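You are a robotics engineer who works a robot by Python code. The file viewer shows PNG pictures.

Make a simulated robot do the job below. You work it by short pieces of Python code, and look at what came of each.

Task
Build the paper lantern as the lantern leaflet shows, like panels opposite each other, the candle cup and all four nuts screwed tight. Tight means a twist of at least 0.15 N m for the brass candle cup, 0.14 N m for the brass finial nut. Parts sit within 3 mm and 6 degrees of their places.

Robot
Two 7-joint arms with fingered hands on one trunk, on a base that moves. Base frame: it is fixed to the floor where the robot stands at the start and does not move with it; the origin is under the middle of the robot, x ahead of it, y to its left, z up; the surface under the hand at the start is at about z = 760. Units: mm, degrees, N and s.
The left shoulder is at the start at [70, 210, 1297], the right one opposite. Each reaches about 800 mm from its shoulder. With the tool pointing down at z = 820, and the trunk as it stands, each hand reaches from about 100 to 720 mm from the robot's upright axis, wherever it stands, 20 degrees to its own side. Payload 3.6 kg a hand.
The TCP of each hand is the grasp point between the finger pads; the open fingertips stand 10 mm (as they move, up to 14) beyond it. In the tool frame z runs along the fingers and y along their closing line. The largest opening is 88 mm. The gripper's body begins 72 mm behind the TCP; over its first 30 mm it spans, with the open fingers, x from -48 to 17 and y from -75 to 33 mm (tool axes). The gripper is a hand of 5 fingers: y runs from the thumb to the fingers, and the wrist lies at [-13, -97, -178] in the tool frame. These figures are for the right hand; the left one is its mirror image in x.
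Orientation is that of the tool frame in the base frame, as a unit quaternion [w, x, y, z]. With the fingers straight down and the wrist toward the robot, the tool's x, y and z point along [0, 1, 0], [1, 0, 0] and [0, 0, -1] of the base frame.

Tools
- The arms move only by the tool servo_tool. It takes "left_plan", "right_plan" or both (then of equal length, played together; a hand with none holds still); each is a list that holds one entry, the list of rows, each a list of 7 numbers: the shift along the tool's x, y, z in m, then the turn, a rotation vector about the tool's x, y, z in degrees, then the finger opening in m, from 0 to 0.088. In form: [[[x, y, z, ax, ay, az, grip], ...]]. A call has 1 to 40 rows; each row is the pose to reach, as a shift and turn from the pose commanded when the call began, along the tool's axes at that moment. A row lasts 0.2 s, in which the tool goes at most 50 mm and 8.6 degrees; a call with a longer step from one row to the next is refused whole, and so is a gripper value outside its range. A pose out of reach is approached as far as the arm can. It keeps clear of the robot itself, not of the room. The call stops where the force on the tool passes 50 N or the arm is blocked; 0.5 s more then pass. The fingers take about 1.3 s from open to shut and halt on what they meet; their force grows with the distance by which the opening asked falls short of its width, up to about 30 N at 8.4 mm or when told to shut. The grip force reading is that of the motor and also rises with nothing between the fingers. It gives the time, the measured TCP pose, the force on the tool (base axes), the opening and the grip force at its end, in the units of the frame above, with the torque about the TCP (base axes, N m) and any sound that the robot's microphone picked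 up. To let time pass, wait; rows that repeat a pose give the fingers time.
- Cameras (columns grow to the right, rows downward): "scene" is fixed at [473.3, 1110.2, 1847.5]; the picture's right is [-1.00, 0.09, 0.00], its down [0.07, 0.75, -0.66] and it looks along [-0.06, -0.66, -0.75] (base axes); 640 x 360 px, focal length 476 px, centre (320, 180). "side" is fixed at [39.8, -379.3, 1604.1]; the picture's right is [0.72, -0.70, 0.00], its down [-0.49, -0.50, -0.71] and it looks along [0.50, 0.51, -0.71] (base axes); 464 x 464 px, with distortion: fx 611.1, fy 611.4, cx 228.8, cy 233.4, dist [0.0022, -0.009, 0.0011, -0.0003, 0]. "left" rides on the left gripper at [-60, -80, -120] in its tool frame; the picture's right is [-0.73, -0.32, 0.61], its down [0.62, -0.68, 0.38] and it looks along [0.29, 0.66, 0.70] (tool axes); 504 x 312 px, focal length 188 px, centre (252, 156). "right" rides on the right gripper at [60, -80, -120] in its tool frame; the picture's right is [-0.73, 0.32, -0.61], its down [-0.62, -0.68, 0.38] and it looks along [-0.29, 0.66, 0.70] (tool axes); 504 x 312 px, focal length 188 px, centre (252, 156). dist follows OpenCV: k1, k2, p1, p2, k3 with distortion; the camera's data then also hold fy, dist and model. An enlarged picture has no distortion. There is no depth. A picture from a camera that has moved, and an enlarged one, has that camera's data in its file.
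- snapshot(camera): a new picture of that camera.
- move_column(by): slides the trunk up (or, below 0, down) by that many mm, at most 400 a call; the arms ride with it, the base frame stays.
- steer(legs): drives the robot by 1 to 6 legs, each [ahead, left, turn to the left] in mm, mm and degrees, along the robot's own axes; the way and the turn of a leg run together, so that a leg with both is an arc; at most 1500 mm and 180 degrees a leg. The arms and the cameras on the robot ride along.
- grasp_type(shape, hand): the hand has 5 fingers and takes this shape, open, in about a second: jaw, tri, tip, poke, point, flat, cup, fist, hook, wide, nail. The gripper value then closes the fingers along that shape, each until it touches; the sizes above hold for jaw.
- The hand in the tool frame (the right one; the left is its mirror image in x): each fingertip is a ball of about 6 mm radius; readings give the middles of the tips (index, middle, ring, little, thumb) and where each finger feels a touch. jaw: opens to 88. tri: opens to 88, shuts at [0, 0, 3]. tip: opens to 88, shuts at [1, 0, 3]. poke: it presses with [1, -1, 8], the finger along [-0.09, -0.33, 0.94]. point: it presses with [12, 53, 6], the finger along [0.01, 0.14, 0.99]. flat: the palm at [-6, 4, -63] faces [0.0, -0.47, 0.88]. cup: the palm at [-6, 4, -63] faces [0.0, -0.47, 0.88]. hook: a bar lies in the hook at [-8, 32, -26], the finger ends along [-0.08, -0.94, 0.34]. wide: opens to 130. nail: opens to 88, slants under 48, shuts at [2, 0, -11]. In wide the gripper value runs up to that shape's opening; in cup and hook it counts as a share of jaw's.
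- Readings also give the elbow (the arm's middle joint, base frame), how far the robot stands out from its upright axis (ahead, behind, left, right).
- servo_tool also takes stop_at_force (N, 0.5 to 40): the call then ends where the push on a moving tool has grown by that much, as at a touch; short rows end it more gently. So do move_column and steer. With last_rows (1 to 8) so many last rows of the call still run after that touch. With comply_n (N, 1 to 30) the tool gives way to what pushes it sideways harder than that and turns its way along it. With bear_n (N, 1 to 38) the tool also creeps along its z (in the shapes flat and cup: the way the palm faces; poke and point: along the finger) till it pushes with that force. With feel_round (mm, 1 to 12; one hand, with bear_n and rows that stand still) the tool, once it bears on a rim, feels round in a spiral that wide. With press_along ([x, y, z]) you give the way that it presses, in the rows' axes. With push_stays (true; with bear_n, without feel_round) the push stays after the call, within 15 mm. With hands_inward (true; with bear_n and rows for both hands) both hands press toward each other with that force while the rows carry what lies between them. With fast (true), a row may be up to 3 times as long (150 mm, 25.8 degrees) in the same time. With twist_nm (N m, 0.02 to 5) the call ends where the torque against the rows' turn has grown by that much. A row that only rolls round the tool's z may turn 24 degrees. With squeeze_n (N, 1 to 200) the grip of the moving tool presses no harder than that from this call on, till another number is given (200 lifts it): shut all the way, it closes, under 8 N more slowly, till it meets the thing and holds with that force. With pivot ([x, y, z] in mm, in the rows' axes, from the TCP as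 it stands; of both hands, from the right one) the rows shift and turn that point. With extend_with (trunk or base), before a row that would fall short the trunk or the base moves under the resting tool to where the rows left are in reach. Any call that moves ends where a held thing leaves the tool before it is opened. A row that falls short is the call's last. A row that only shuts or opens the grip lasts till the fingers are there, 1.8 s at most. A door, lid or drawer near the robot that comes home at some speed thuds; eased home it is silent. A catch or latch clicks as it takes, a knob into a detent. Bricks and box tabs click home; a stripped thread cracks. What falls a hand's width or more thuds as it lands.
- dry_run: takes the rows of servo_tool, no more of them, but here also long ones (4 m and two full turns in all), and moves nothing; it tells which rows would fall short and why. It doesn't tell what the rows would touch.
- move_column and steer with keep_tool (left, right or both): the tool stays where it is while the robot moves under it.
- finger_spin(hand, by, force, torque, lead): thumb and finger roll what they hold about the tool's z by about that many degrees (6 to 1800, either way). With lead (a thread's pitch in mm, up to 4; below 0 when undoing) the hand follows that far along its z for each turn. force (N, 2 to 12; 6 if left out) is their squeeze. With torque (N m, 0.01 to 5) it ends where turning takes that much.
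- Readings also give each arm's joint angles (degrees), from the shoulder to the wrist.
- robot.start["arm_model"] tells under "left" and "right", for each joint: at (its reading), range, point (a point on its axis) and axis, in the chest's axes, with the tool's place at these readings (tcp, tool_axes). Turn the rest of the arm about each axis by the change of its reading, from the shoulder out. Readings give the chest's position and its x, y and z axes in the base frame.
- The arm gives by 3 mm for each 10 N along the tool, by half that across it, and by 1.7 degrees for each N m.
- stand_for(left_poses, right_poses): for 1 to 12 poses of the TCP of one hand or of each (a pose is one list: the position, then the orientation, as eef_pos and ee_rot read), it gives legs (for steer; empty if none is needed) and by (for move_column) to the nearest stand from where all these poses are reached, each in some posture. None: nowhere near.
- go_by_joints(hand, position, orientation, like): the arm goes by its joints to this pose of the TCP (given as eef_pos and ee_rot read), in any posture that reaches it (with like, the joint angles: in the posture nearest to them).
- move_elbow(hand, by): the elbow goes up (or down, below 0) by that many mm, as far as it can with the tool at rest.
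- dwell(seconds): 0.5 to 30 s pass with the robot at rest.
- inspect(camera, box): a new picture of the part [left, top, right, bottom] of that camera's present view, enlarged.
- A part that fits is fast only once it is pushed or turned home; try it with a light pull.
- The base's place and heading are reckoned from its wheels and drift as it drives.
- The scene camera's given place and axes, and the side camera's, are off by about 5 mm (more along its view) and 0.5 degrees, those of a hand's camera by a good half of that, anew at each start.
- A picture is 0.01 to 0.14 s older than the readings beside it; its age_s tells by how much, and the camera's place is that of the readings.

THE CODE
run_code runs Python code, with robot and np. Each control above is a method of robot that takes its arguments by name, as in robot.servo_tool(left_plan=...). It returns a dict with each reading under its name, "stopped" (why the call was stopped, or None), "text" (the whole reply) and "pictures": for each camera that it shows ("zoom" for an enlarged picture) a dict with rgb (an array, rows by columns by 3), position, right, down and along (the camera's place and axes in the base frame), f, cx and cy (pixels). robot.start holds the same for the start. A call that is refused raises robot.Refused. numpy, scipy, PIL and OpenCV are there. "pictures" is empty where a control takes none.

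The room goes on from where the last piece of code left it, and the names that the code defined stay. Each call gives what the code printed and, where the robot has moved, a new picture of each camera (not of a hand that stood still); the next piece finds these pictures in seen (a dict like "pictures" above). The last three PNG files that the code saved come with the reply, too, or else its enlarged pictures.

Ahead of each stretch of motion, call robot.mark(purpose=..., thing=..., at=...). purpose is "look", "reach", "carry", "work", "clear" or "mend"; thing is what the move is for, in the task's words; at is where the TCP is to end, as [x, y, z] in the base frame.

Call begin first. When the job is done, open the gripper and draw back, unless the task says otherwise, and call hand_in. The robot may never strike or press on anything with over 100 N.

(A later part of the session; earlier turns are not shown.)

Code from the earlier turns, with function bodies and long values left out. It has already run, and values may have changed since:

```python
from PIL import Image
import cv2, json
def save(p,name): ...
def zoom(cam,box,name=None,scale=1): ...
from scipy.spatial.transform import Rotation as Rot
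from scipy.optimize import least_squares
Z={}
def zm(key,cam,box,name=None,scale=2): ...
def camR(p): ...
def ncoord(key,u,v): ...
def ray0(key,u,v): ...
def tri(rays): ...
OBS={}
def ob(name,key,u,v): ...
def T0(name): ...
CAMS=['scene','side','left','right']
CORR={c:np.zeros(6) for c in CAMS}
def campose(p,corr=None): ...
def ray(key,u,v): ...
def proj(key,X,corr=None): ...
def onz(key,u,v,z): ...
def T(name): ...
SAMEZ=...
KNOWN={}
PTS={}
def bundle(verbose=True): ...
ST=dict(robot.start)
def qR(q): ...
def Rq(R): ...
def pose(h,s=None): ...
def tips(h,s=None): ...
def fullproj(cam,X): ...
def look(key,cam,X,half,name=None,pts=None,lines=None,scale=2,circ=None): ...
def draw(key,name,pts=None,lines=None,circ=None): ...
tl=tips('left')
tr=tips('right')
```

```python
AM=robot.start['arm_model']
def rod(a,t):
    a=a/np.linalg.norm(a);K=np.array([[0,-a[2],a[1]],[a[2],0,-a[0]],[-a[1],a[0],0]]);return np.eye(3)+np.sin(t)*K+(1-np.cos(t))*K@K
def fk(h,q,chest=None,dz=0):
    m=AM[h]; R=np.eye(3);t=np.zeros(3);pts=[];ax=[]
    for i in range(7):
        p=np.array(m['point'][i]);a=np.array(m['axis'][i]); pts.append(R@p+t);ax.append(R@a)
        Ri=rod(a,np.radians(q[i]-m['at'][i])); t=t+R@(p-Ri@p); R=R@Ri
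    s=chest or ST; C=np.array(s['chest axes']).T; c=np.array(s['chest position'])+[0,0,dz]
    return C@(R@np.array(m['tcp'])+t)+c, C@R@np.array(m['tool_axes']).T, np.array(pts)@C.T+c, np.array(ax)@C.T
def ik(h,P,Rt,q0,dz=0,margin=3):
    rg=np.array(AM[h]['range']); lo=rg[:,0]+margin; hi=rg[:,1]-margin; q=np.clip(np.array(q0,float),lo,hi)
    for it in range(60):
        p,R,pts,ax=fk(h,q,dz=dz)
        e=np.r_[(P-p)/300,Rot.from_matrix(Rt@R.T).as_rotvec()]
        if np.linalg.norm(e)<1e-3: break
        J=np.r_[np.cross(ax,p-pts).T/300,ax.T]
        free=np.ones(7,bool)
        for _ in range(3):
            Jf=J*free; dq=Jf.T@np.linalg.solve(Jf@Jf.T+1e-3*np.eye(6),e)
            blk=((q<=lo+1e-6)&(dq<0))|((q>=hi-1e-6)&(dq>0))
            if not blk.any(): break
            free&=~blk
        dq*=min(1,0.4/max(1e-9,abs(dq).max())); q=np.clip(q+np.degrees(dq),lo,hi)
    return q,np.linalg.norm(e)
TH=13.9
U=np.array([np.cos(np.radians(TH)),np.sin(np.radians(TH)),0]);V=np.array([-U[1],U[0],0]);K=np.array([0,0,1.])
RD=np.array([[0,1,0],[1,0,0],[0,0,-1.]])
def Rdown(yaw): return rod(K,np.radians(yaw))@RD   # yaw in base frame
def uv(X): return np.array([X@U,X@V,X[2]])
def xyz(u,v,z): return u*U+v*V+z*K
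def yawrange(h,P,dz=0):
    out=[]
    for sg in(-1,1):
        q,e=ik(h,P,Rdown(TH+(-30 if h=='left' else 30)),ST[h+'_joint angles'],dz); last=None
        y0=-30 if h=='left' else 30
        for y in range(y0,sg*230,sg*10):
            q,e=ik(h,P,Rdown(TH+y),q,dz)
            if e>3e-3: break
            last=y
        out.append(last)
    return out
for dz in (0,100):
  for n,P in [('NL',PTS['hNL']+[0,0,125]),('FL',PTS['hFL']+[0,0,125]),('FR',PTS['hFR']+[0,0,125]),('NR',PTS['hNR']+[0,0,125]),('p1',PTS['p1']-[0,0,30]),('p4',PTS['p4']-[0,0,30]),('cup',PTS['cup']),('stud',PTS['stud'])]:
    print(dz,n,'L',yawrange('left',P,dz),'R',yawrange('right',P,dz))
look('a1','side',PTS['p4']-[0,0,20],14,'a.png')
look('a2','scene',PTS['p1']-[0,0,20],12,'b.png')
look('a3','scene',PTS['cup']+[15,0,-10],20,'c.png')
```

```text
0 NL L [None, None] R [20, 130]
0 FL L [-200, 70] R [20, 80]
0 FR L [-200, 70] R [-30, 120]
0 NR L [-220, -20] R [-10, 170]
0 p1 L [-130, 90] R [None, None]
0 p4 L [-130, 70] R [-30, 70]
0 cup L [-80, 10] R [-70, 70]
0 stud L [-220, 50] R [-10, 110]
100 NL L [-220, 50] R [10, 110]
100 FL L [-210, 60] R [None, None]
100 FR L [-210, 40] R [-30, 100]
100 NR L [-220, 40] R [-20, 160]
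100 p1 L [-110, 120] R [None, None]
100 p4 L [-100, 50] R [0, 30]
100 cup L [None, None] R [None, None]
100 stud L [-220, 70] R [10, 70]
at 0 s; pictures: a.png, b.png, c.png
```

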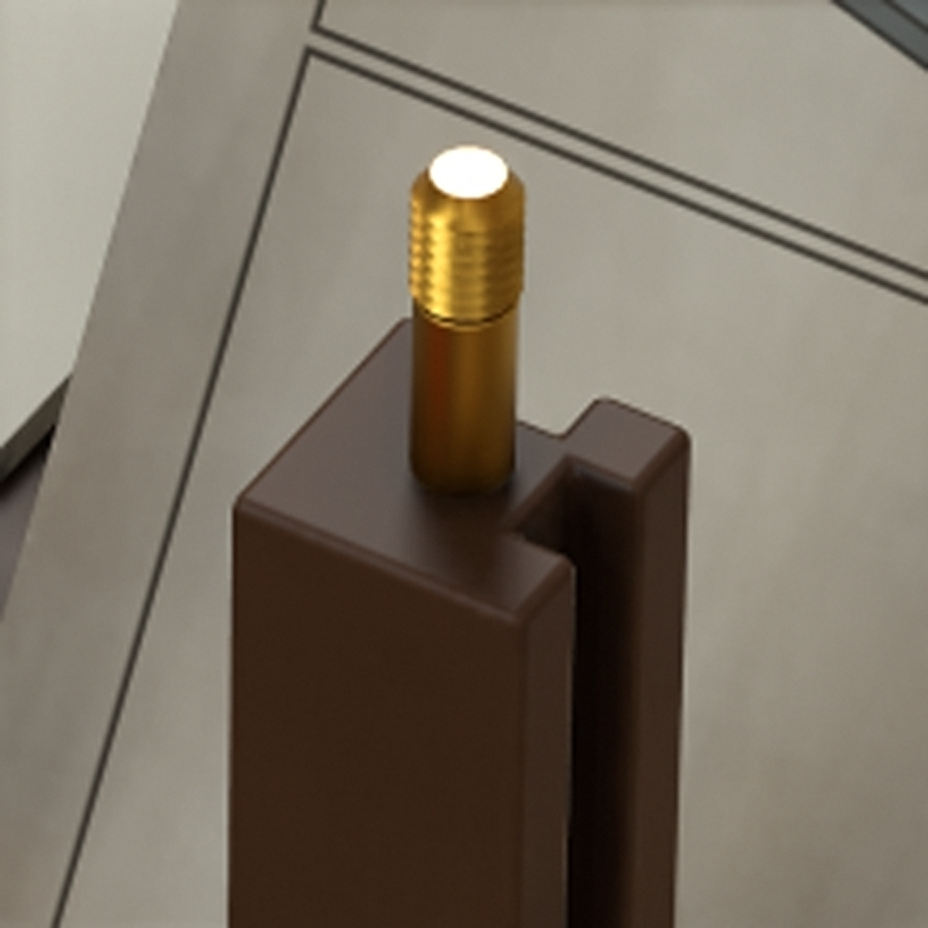

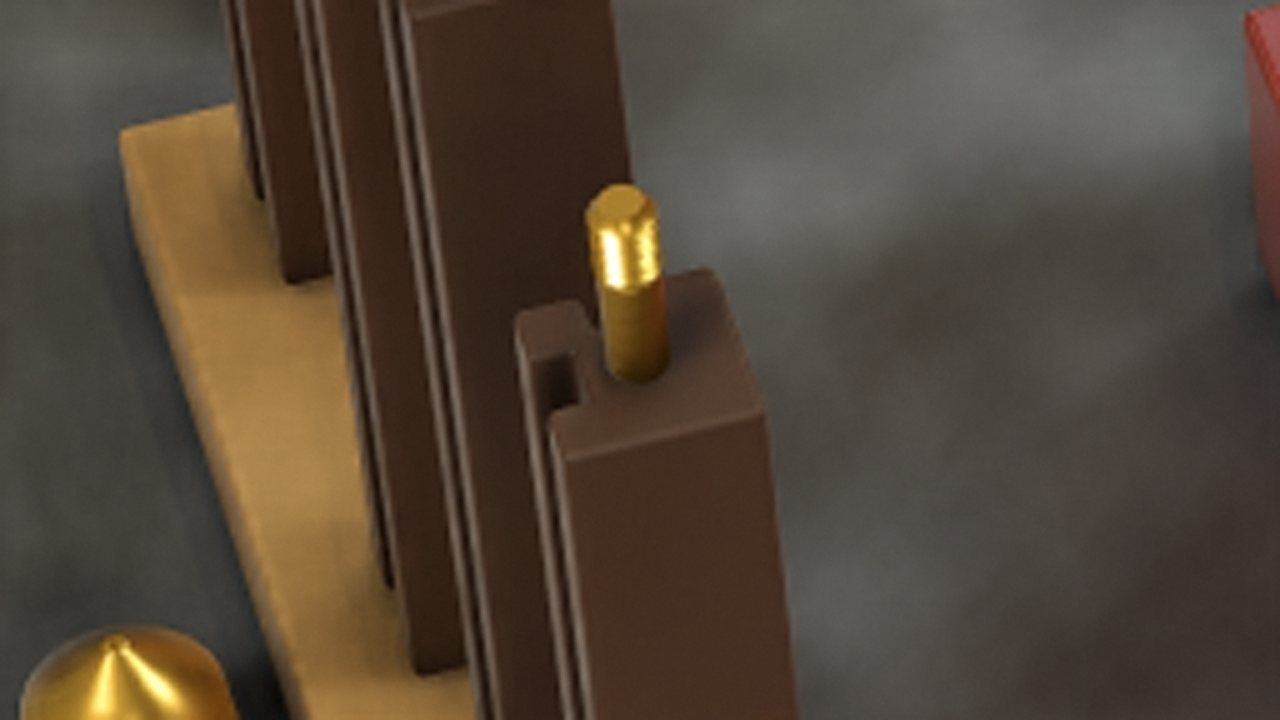

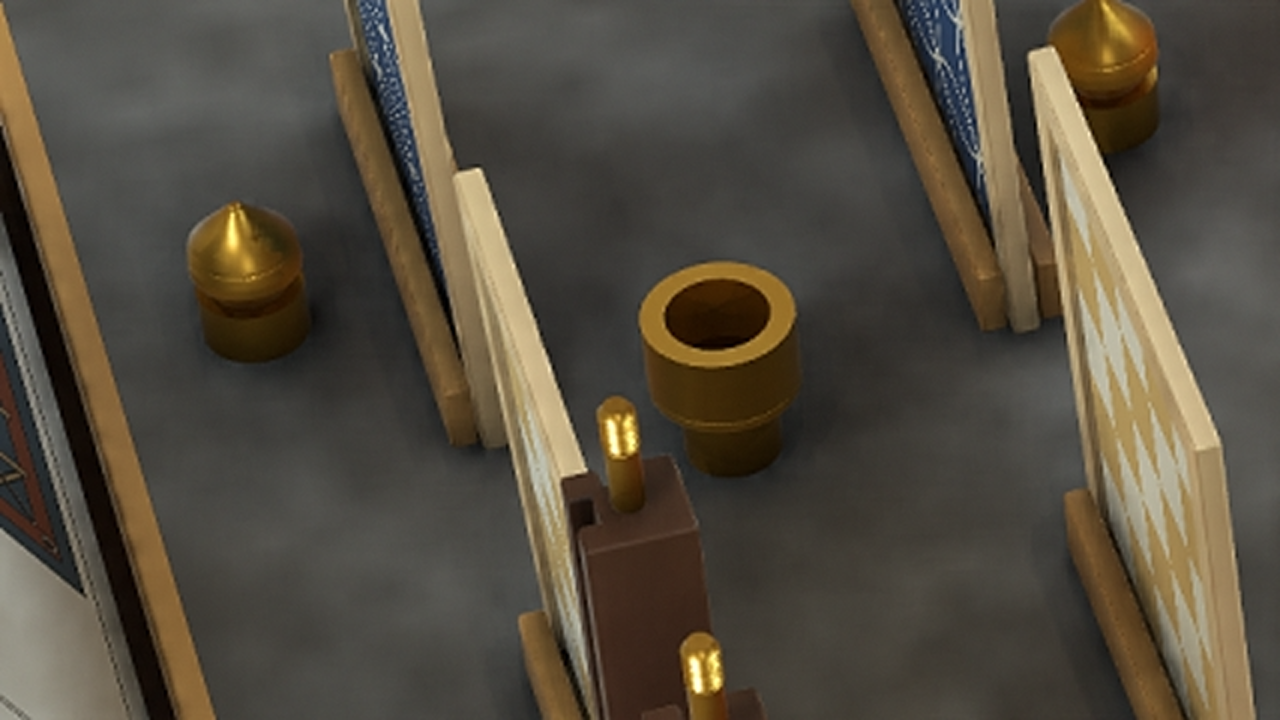

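```python
def zat(key,u,v,XY):
    o,d=ray(key,u,v); t=((np.array(XY[:2])-o[:2])@d[:2])/(d[:2]@d[:2]); return o+t*d
c4=PTS['p4']; print('p4',uv(c4), zat('a1',468,171,c4), zat('a1',462,460,c4), zat('a1',466,293,c4))
zt=zat('a1',462,460,c4)[2]
for q in [(236,503),(518,618),(572,563),(508,530),(566,455),(634,487),(690,435),(603,398),(560,438),(404,318)]:
    print(q,uv(onz('a1',*q,zt))-uv(c4))
def pxmm(key,X): 
    pos,R=campose(Z[key]); return (R@(X-pos))[2]/Z[key]['f']/Z[key]['scale']
print('stud dia',113*pxmm('a1',c4))
print('post foot',uv(zat('s_post',724,841,c4+(-9*U-9*V))))
cup=PTS['cup']; s=pxmm('a3',cup); print('cup',uv(cup),'dia',157*s,'in',104*s,'stem',96*s,zat('a3',718,307,cup),zat('a3',724,385,cup),zat('a3',733,445,cup))
print('nut dia',115*s,108*s)
ZM=774.5
n4=onz('a3',256,326,ZM);print('nut4',n4,uv(n4),zat('a3',234,204,n4),zat('a3',245,245,n4),zat('a3',247,262,n4),zat('a3',252,285,n4))
for n in ['nut1','nut3','Y1L','Y1R','Y2L','Y2R','B1L','B1R','B2L','B2R','S1L','S1R','p1','p2','p3','p4','hFL','hFR','hNR','hNL','stud','dishh']: print(n,uv(PTS[n]))
cd=onz('c_top',1149,668,ZM);print(cd)
look('a4','scene',cd+[0,0,30],16,'a.png')
look('a5','side',PTS['dishh'],25,'b.png')
look('a6','side',PTS['nut1']-[0,0,12],14,'c.png')
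```

```text
p4 [591.4   -2.79 958.75] [574.75 139.37 958.81] [574.73 139.39 938.95] [574.76 139.36 950.5 ]
(236, 503) [ -9.08   8.26 -19.8 ]
(518, 618) [ -8.96  -8.73 -19.8 ]
(572, 563) [ -3.85  -8.93 -19.8 ]
(508, 530) [ -3.42  -4.81 -19.8 ]
(566, 455) [  3.18  -4.37 -19.8 ]
(634, 487) [  2.9   -8.65 -19.8 ]
(690, 435) [  7.94  -9.06 -19.8 ]
(603, 398) [  8.03  -3.72 -19.8 ]
(560, 438) [  4.16  -3.43 -19.8 ]
(404, 318) [  7.95   8.37 -19.8 ]
stud dia 5.798703822789013
post foot [582.54 -12.03 791.12]
cup [ 545.08 -188.38  805.3 ] dia 28.235560110892266 in 18.70381051931717 stem 17.26505586398508 [574.41 -51.91 806.91] [575.07 -51.86 788.1 ] [574.8  -51.88 773.28]
nut dia 20.682098170398795 19.423187846983215
nut4 [662.5  -89.51 774.5 ] [ 621.6  -246.04  774.5 ] [662.54 -89.51 804.27] [661.89 -89.61 794.23] [662.07 -89.58 790.13] [661.92 -89.6  784.47]
nut1 [617.42 278.4  804.59]
nut3 [ 455.79 -252.38  803.48]
Y1L [491.68 -41.22 887.71]
Y1R [ 491.77 -144.04  887.85]
Y2L [590.95 -41.57 887.82]
Y2R [ 590.75 -143.87  887.97]
B1L [ 491.07 -200.44  887.54]
B1R [ 490.75 -303.91  887.85]
B2L [ 591.01 -200.77  887.42]
B2R [ 591.14 -303.11  887.69]
S1L [ 396.64 -200.05  807.18]
S1R [ 396.79 -303.65  807.78]
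p1 [591.8  159.14 958.68]
p2 [591.7  105.1  958.51]
p3 [591.58  51.34 958.58]
p4 [591.4   -2.79 958.75]
hFL [484.88 154.95 811.21]
hFR [484.85  39.14 811.07]
hNR [368.97  39.04 811.28]
hNL [369.46 154.57 811.21]
stud [426.97  97.1  823.19]
dishh [522.03 250.26 776.1 ]
[225.42 578.56 774.5 ]
at 0 s; pictures: a.png, b.png, c.png
```

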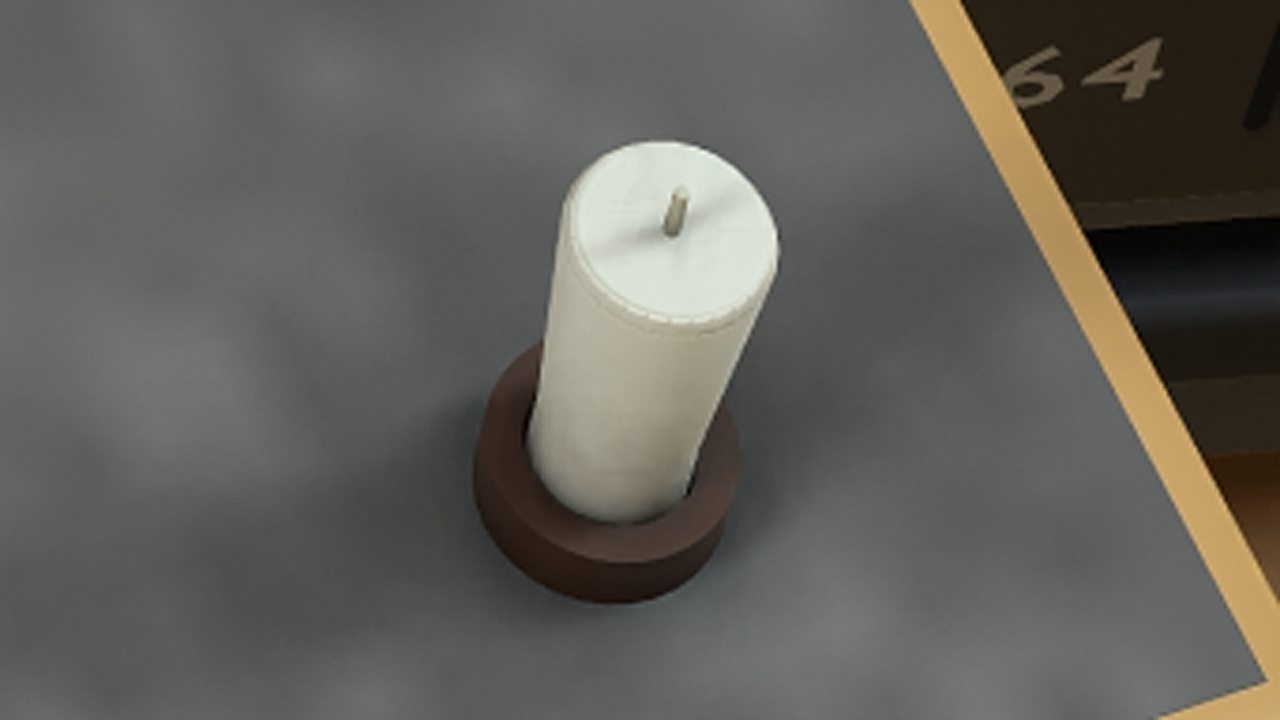

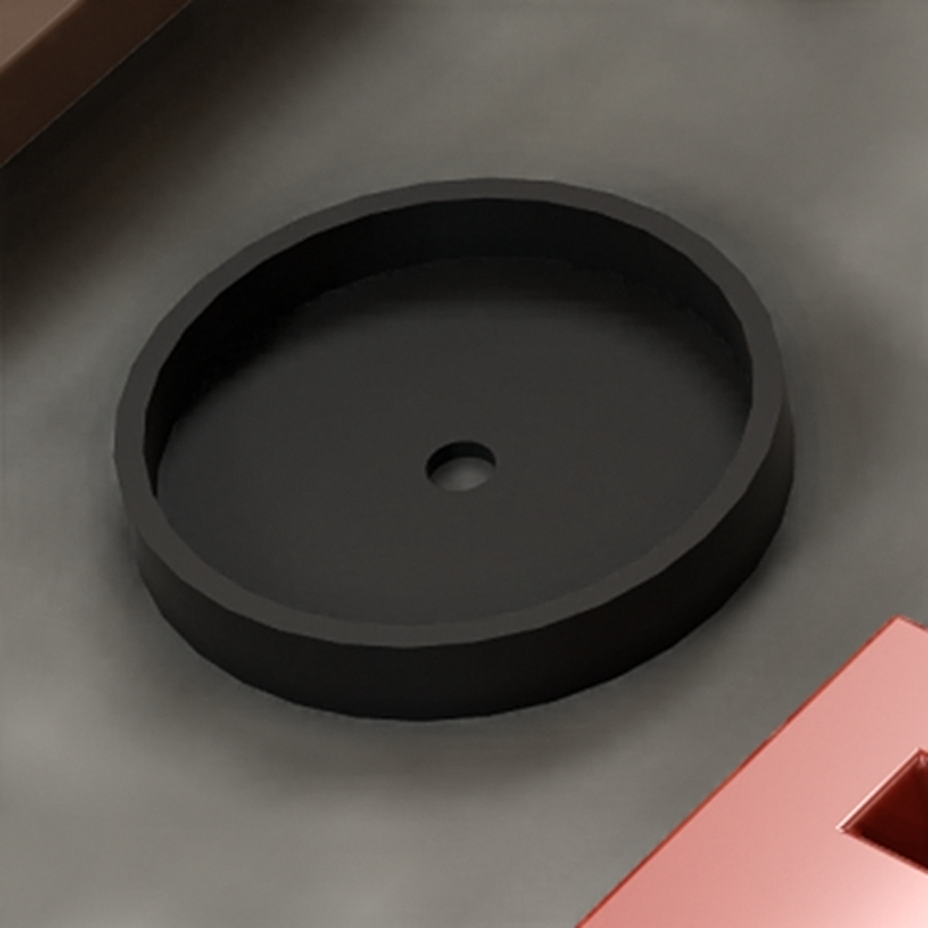

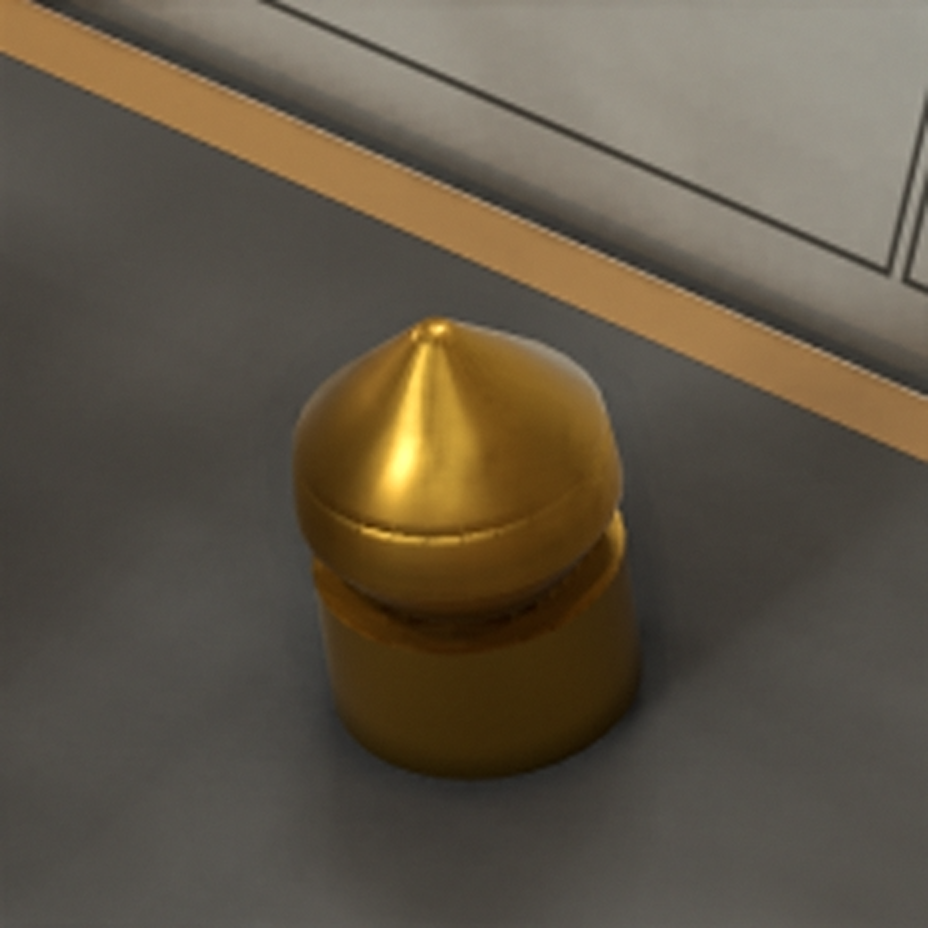

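```python
d=PTS['dishh'];s=pxmm('a5',d); print('dish dia',669*s,'hole',71*s,zat('a5',449,413,d),zat('a5',461,465,d))
# bottom rim: lowest silhouette point
o,dr=ray('a5',420,720); hd=-dr.copy();hd[2]=0;hd/=np.linalg.norm(hd); print('dish bottom',zat('a5',420,720,d+hd*334.5*s))
n1=PTS['nut1'];s=pxmm('a6',n1);print('nut',328*s,312*s,[zat('a6',*q,n1)[2] for q in [(432,325),(455,430),(458,478),(470,540),(484,660)]])
s=pxmm('a4',cd);print('candle holder',262*s,onz('a4',606,484,ZM),zat('a4',673,232,onz('a4',606,484,ZM)),'dia',205*pxmm('a4',cd+[0,0,65]), zat('a4',611,448,onz('a4',606,484,ZM)))
print(robot.start['text'])
import inspect as I
print([m for m in dir(robot) if not m.startswith('_')])
```

```text
dish dia 68.69522911417356 hole 7.2905250629391976 [446.28 368.53 783.59] [446.42 368.45 775.99]
dish bottom [422.21 342.38 775.5 ]
nut 20.765156957051797 19.752222471341952 [np.float64(804.5991696453124), np.float64(795.6692545800383), np.float64(791.6466750667875), np.float64(786.3242667792103), np.float64(776.0438049410584)]
candle holder 28.66631932798468 [224.95 577.55 774.5 ] [225.28 577.4  830.47] dia 21.49422646230146 [225.42 577.33 782.44]
time_s: 0.0
left_eef_pos: [373.4, 269.5, 1013.0]
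left_ee_rot: [0.0, 0.707, 0.707, -0.002]
left_wrist_force: [-0.2, -1.0, 0.7]
left_moment: [-0.01, 0.0, -0.02]
left_width: 87.7
left_gripper_force: 0.1
left_shape: jaw
left_fingertips: [[-4.6, 49.3, 2.2], [9.2, 49.9, 3.0], [22.4, 49.7, 0.3], [36.8, 48.3, -16.2], [-0.4, -49.2, 0.7]]
left_joint angles: [-11.0, 71.4, -9.6, 144.1, 31.9, -71.3, 57.5]
left_elbow: [78.9, 499.7, 1190.7]
right_eef_pos: [558.5, -152.6, 1063.4]
right_ee_rot: [0.0, 0.708, 0.706, 0.0]
right_wrist_force: [0.1, -0.4, -0.1]
right_moment: [0.0, -0.01, 0.01]
right_width: 87.6
right_gripper_force: 0.0
right_shape: jaw
right_fingertips: [[5.4, 49.3, 2.2], [-9.4, 50.8, 3.2], [-22.5, 50.3, -0.3], [-35.7, 48.1, -16.1], [0.0, -49.9, 1.0]]
right_joint angles: [75.4, 45.7, -81.8, 108.7, 46.1, -74.6, 66.6]
right_elbow: [299.3, -408.5, 1244.1]
trunk travel left (down, up): [-832.0, 108.0]
robot x, y, heading: [-3.4, 1.5, -0.3]
stands out: [623.0, 267.0, 575.0, 476.0]
chest position: [2.4, 0.3, 1296.5]
chest axes: [[1.0, 0.0, -0.0022], [0.0, 1.0, -0.0005], [0.0022, 0.0005, 1.0]]
['Refused', 'start']
at 0 s; pictures: none, as the robot has not moved
```

```python
GRIP={'left':88.,'right':88.}
LOG=[]
def upd(r,show=None):
    global ST
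    for k,v in r.items():
        if k not in('pictures','text'): ST[k]=v
    LOG.append(r['text']); ST['text']=r['text']
    return r
def extra(r):
    keep=[l for l in r['text'].split('\n') if not l.startswith(('left_','right_','trunk travel','robot x','stands out','chest','time_s'))]
    return ' | '.join(keep)
def yawof(R): return (np.degrees(np.arctan2(R[1,1],R[0,1]))-TH+180)%360-180
def rep(h,r=None):
    p,R=pose(h)
    print(f"{h} t={ST['time_s']} uvz={uv(p)} yaw={yawof(R):.1f} zaxis_uv={np.degrees(uv(R[:,2])[:2])} w={ST[h+'_width']} gf={ST[h+'_gripper_force']} F={uv(np.array(ST[h+'_wrist_force'],float))} M={np.round(uv(np.array(ST[h+'_moment'],float)),3).tolist()} q={ST[h+'_joint angles']} chestz={ST['chest position'][2]}")
    if r is not None:
        print('   stopped:',r['stopped'],'|',extra(r),'|',[l for l in r['text'].split('\n') if l.startswith(h) and 'touch' in l])
def RY(yaw): return Rdown(TH+yaw)
def mkrows(h,poses):
    p0,R0=pose(h)
    return [[*map(float,R0.T@(p-p0)/1000),*map(float,np.degrees(Rot.from_matrix(R0.T@R).as_rotvec())),float(np.clip(g,0,88)/1000)] for p,R,g in poses]
def path(h,wps,v=40,w=7.5,smooth=1.0,ease=True):
    "wps: (pos, R or None, grip or None[, v]); returns poses, one per row"
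    p,R=pose(h); g=GRIP[h]; P=[p];Rs=[R];G=[g];Tt=[0]
    for wp in wps:
        p2=np.array(wp[0],float);R2=Rs[-1] if wp[1] is None else wp[1];g2=G[-1] if wp[2] is None else wp[2]
        vv=wp[3] if len(wp)>3 else v
        a=np.degrees(Rot.from_matrix(Rs[-1].T@R2).magnitude())
        Tt.append(Tt[-1]+max(np.linalg.norm(p2-P[-1])/vv,a/w,abs(g2-G[-1])/13,1e-3));P.append(p2);Rs.append(R2);G.append(g2)
    from scipy.spatial.transform import Slerp
    sl=Slerp(Tt,Rot.from_matrix(np.array(Rs)));P=np.array(P)
    n=max(1,int(np.ceil(Tt[-1]+2*smooth))); out=[]
    for i in range(1,n+1):
        t=-smooth+(Tt[-1]+2*smooth)*i/n
        ts=np.clip(t+np.linspace(-smooth,smooth,9),0,Tt[-1])
        out.append((np.array([np.interp(ts,Tt,P[:,k]).mean() for k in range(3)]),sl(ts).mean().as_matrix(),float(np.interp(ts,Tt,G).mean())))
    return out
def dry(h,poses):
    r=robot.dry_run(**{h+'_plan':[mkrows(h,poses)]}); print('dry',len(poses),':',extra(r)); return r
def run(h,poses,quiet=False,**kw):
    r=robot.servo_tool(**{h+'_plan':[mkrows(h,poses)]},**kw); upd(r); GRIP[h]=poses[-1][2]
    if not quiet: rep(h,r)
    return r
def go(h,wps,v=40,w=7.5,smooth=1.0,**kw):
    ps=path(h,wps,v,w,smooth)
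    while len(ps)>40:
        r=run(h,ps[:40],**kw); ps=ps[40:]
        if r['stopped']: return r
    return run(h,ps,**kw)
def shape(h,s):
    r=upd(robot.grasp_type(shape=s,hand=h)); GRIP[h]=88.; print(h,s,ST[h+'_width'],ST[h+'_fingertips']); return r
def mark(p,t,at): robot.mark(purpose=p,thing=t,at=[float(round(a,1)) for a in at])
DISH=np.array([446.4,368.4,774.0])
tgt=DISH+[0,0,45]
ps=path('left',[(tgt,RY(-10),84)]);dry('left',ps)
mark('reach','drip dish',DISH+[0,0,10])
shape('left','tri')
r=go('left',[(tgt,RY(-10),84)])
print(r['text'])
```

```text
dry 8 : every row is in reach | left fingertips at the last pose, as now bent (base frame): [[495.0, 367.0, 819.0], [495.0, 381.0, 818.0], [494.0, 395.0, 821.0], [491.0, 408.0, 837.0], [396.0, 365.0, 819.0]]
left tri 86.1 [[-6.9, 49.4, 1.9], [6.9, 49.7, 3.0], [20.8, -5.8, -42.7], [31.3, -7.8, -47.2], [-0.4, -49.2, 0.7]]
left t=3.7 uvz=[522.5  251.86 818.7 ] yaw=-10.2 zaxis_uv=[0.25 0.03] w=81.5 gf=0.0 F=[-0.07 -0.7  -0.8 ] M=[-0.01, 0.002, -0.01] q=[-3.6, 53.9, -23.9, 97.2, 25.0, -39.7, 38.2] chestz=1296.5
   stopped: None | left joints allow a turn about the tool's z of: [20.0, -80.0] | []
time_s: 3.7
left_eef_pos: [446.7, 370.0, 818.7]
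left_ee_rot: [0.001, 0.684, 0.73, 0.002]
left_wrist_force: [0.1, -0.7, -0.8]
left_moment: [-0.01, 0.0, -0.01]
left_width: 81.5
left_gripper_force: 0.0
left_shape: tri
left_fingertips: [[-7.1, 48.1, 2.9], [7.2, 47.6, 2.9], [21.2, -6.0, -46.0], [30.4, -6.3, -52.3], [-0.3, -49.1, 2.3]]
left_joint angles: [-3.6, 53.9, -23.9, 97.2, 25.0, -39.7, 38.2]
left_elbow: [85.1, 451.6, 1105.1]
right_eef_pos: [558.6, -152.4, 1063.2]
right_ee_rot: [0.0, 0.708, 0.706, -0.001]
right_wrist_force: [0.1, -0.6, 0.0]
right_moment: [0.0, -0.01, -0.01]
right_width: 87.6
right_gripper_force: 0.1
right_shape: jaw
right_fingertips: [[5.4, 49.3, 2.2], [-9.4, 50.8, 3.2], [-22.5, 50.3, -0.3], [-35.7, 48.1, -16.1], [0.0, -49.9, 1.0]]
right_joint angles: [75.4, 45.7, -81.8, 108.6, 46.1, -74.6, 66.5]
right_elbow: [299.5, -409.1, 1243.7]
left joints allow a turn about the tool's z of: [20.0, -80.0]
trunk travel left (down, up): [-832.0, 108.0]
robot x, y, heading: [-3.4, 1.5, -0.3]
stands out: [623.0, 267.0, 527.0, 476.0]
chest position: [2.6, 0.4, 1296.5]
chest axes: [[1.0, 0.0, -0.0023], [0.0, 1.0, -0.0005], [0.0023, 0.0005, 1.0]]
at 4 s; pictures: scene, left, side
```

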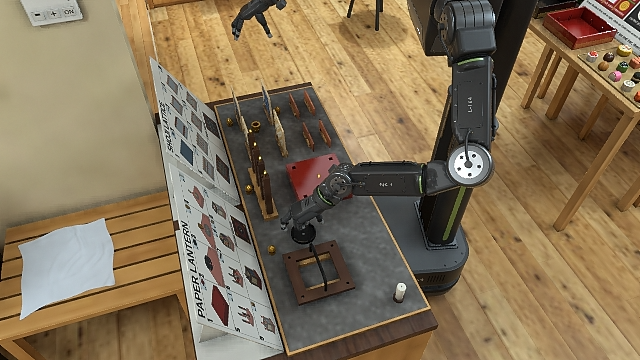

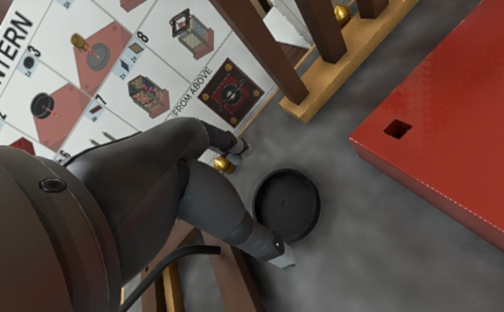

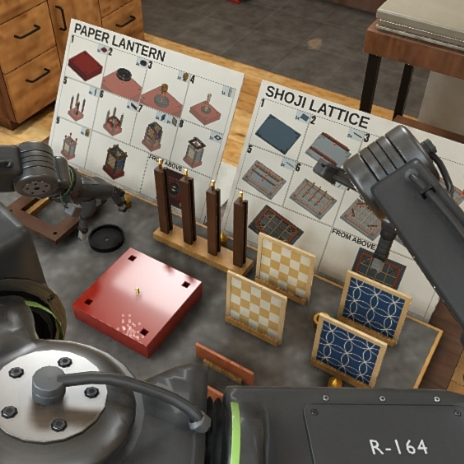

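```python
look('l1','left',(PTS['dishh']+PTS['hFL'])/2,75,'a.png',pts=[PTS[n] for n in ['dishh','hFL','bFL','nut1']])
zm('l1b','left',[170,35,290,135],'b.png')
zm('s9','side',[50,115,145,210],'c.png')
```

```text
at 4 s; pictures: a.png, b.png, c.png
```

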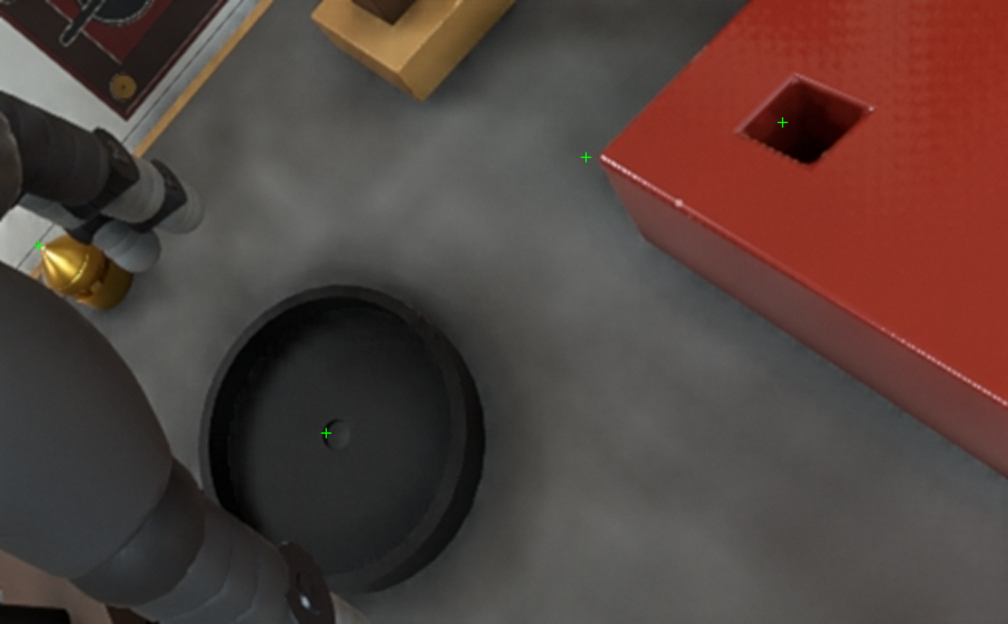

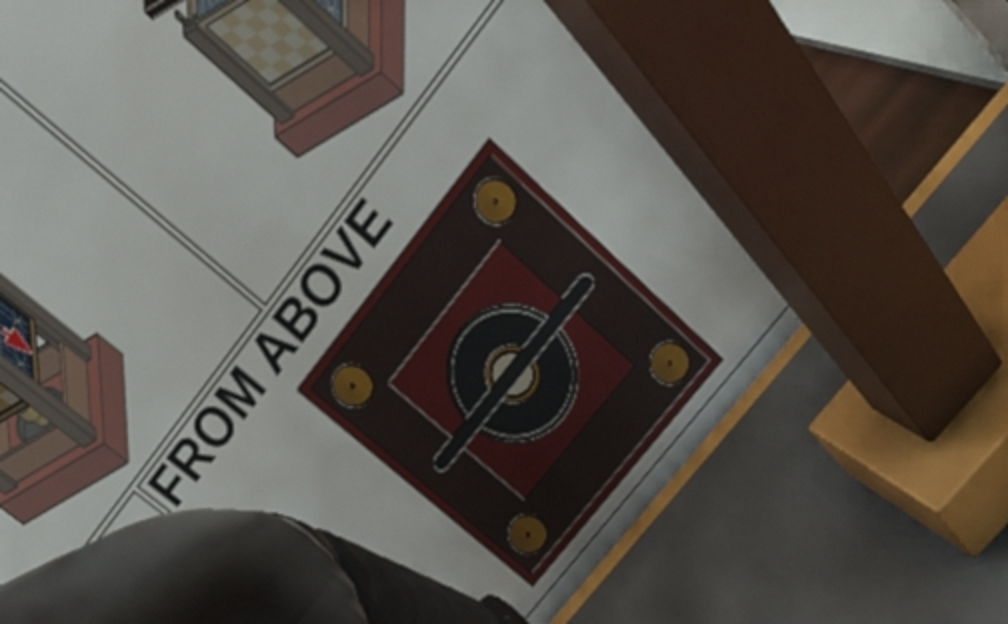

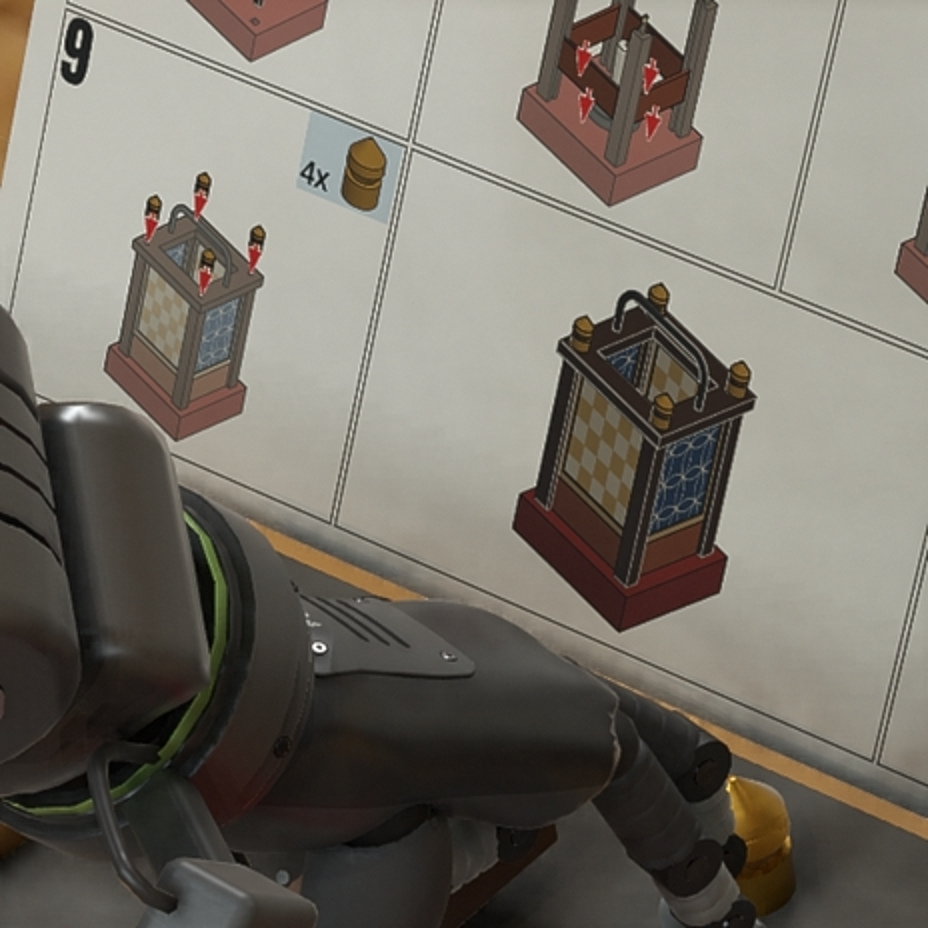

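```python
ob('hFL','l1',804,119);ob('bFL','l1',601,156);ob('dishh','l1',337,434);ob('nut1','l1',41,249)
bundle()
for n in ['stud','bNLb','bNL','hFL','p1','cup','dishh','Lth0','Rth0']: print(n,PTS[n])
tl=tips('left')
look('t7','side',pose('left')[0],40,'a.png',pts=tl,circ=[(t,6) for t in tl])
look('t8','scene',pose('left')[0]+[0,0,0],25,'b.png',pts=tl,circ=[(t,6) for t in tl])
look('c_sk','scene',xyz(370,-150,790),35,'c.png')
```

```text
scene [-0.65  4.95  3.99  0.14 -0.3   0.43]
side [ 0.57 -2.43  3.37  0.05 -0.02  0.11]
left [-1.98 -2.08  0.49 -0.21 -0.43 -0.08]
right [ 1.4  -0.32 -6.45 -0.05 -0.25  0.16]
sd stud [0.61 0.66 0.93]
big res [('Y2R', 'r_right', array([-0.9,  0.5]))]
stud [391.1  196.4  824.01]
bNLb [297.61 252.42 777.21]
bNL [297.6  252.25 811.88]
hFL [433.16 265.98 812.04]
p1 [535.72 296.2  958.87]
cup [573.91 -51.46 806.54]
dishh [446.22 367.   776.53]
Lth0 [ 323.91  268.65 1012.49]
Rth0 [ 508.93 -152.15 1061.89]
at 4 s; pictures: a.png, b.png, c.png
```

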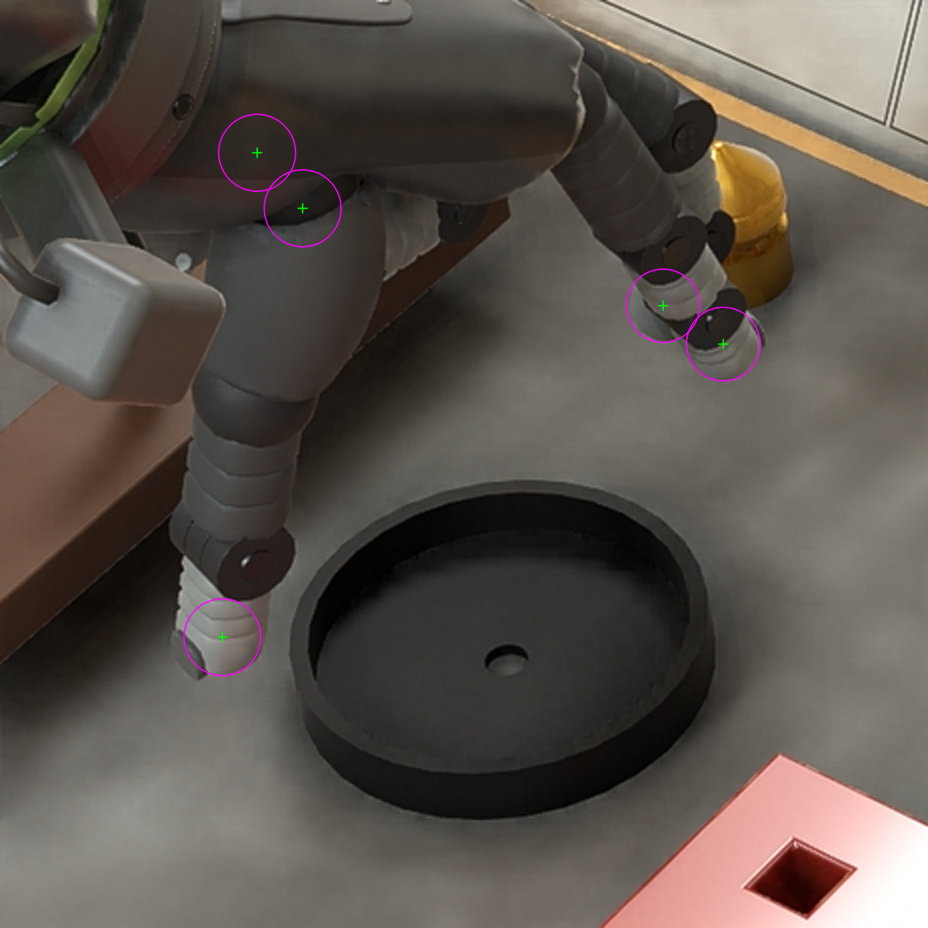

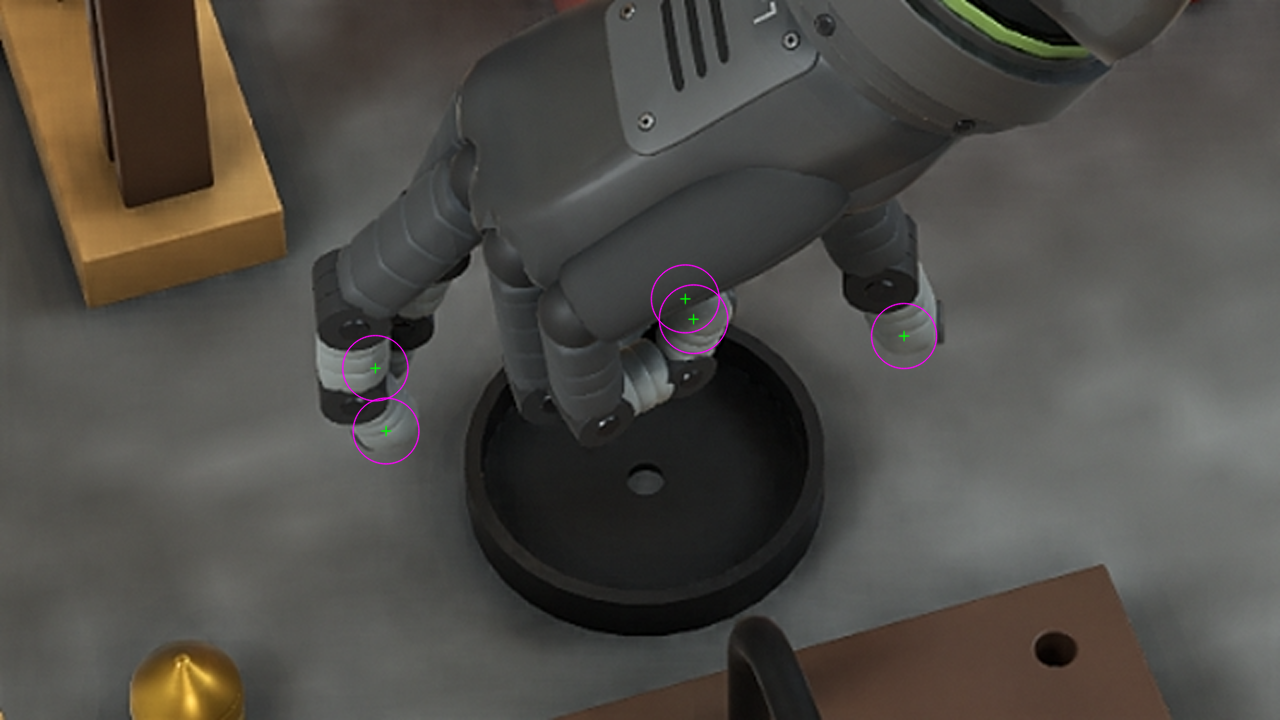

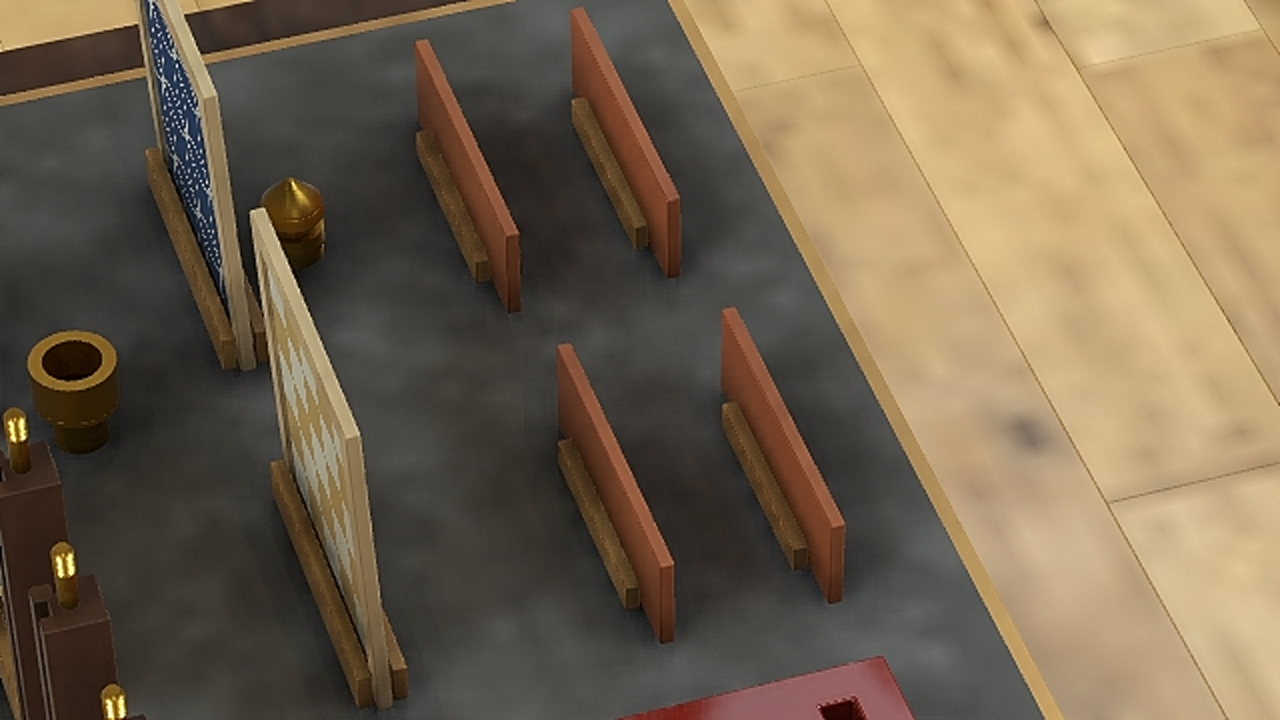

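```python
def ctl(name,X,*obs,s=.7):
    KNOWN[name]=(np.array(X),np.ones(3)*s); OBS[name]=list(obs)
ctl('Lth1',tl[4],('t7',222,637),('t8',903,337));ctl('Lin1',tl[0],('t7',724,344));ctl('Lmi1',tl[1],('t8',386,430))
bundle(False);print(PTS['dishh'],PTS['stud'])
DISH=np.r_[PTS['dishh'][:2],774.5]
r=go('left',[(DISH+[0,0,22],RY(-10),77,5),(DISH+[0,0,7],None,77,2)],smooth=0.5,stop_at_force=2.0)
print(ST['left_fingertips'])
```

```text
[446.16 367.01 776.53] [391.06 196.41 824.02]
left t=6.8 uvz=[519.77 248.31 782.3 ] yaw=-9.9 zaxis_uv=[-0.32  0.07] w=75.4 gf=0.0 F=[0.31 0.85 1.  ] M=[-0.024, 0.027, -0.01] q=[-2.2, 49.0, -25.9, 90.6, 22.3, -36.7, 36.8] chestz=1296.5
   stopped: None | left joints allow a turn about the tool's z of: [20.0, -100.0] | ['left_touch: [-, -, -, -, [-2.7, -51.5, 0.9]]']
[[-7.1, 45.3, 3.5], [7.0, 43.8, 2.8], [21.2, -6.0, -46.0], [31.2, -6.3, -52.3], [0.1, -45.4, 1.8]]
at 7 s; pictures: scene, left, side
```

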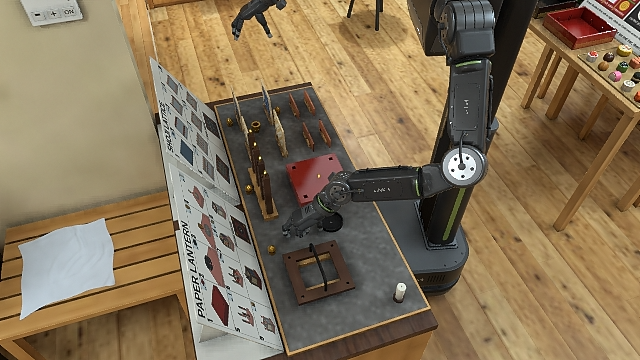

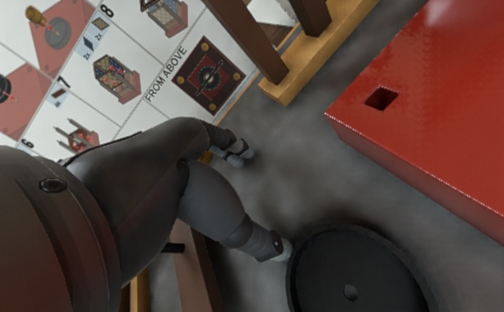

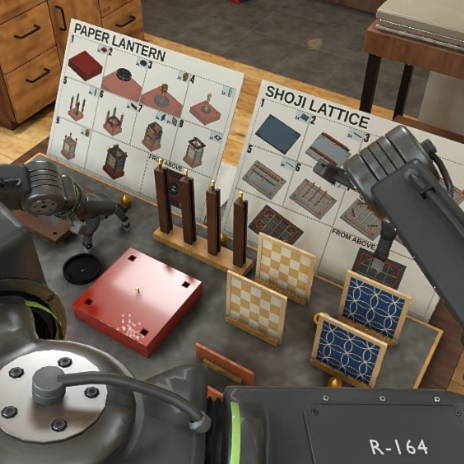

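```python
print(ST['text'])
tl=tips('left')
look('d1','side',xyz(460,250,780),50,'a.png',pts=[PTS[n] for n in ['hFL','hNL','bFL','bNL','stud']],circ=[(t,6) for t in tl])
look('d2','scene',xyz(460,250,780),45,'b.png',pts=[PTS[n] for n in ['hFL','hNL','bFL','bNL','stud','tNR','tFR','nut1']],circ=[(t,6) for t in tl])
look('d3','left',xyz(450,230,780),110,'c.png',pts=[PTS[n] for n in ['hFL','bFL']])
```

```text
time_s: 6.8
left_eef_pos: [444.9, 365.9, 782.3]
left_ee_rot: [-0.002, 0.682, 0.731, -0.002]
left_wrist_force: [0.1, 0.9, 1.0]
left_moment: [-0.03, 0.02, -0.01]
left_width: 75.4
left_gripper_force: 0.0
left_shape: tri
left_fingertips: [[-7.1, 45.3, 3.5], [7.0, 43.8, 2.8], [21.2, -6.0, -46.0], [31.2, -6.3, -52.3], [0.1, -45.4, 1.8]]
left_touch: [-, -, -, -, [-2.7, -51.5, 0.9]]
left_joint angles: [-2.2, 49.0, -25.9, 90.6, 22.3, -36.7, 36.8]
left_elbow: [88.2, 432.4, 1087.8]
right_eef_pos: [558.6, -152.4, 1063.2]
right_ee_rot: [0.0, 0.708, 0.706, -0.001]
right_wrist_force: [-0.6, 0.3, -0.2]
right_moment: [0.02, -0.01, 0.0]
right_width: 87.6
right_gripper_force: 0.1
right_shape: jaw
right_fingertips: [[5.4, 49.3, 2.2], [-9.4, 50.8, 3.2], [-22.5, 50.3, -0.3], [-35.7, 48.1, -16.1], [0.0, -49.9, 1.0]]
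right_joint angles: [75.4, 45.7, -81.8, 108.6, 46.1, -74.6, 66.5]
right_elbow: [299.5, -409.1, 1243.7]
left joints allow a turn about the tool's z of: [20.0, -100.0]
trunk travel left (down, up): [-832.0, 108.0]
robot x, y, heading: [-3.4, 1.5, -0.3]
stands out: [623.0, 267.0, 508.0, 476.0]
chest position: [2.6, 0.4, 1296.5]
chest axes: [[1.0, 0.0, -0.0023], [0.0, 1.0, -0.0005], [0.0023, 0.0005, 1.0]]
at 7 s; pictures: a.png, b.png, c.png
```

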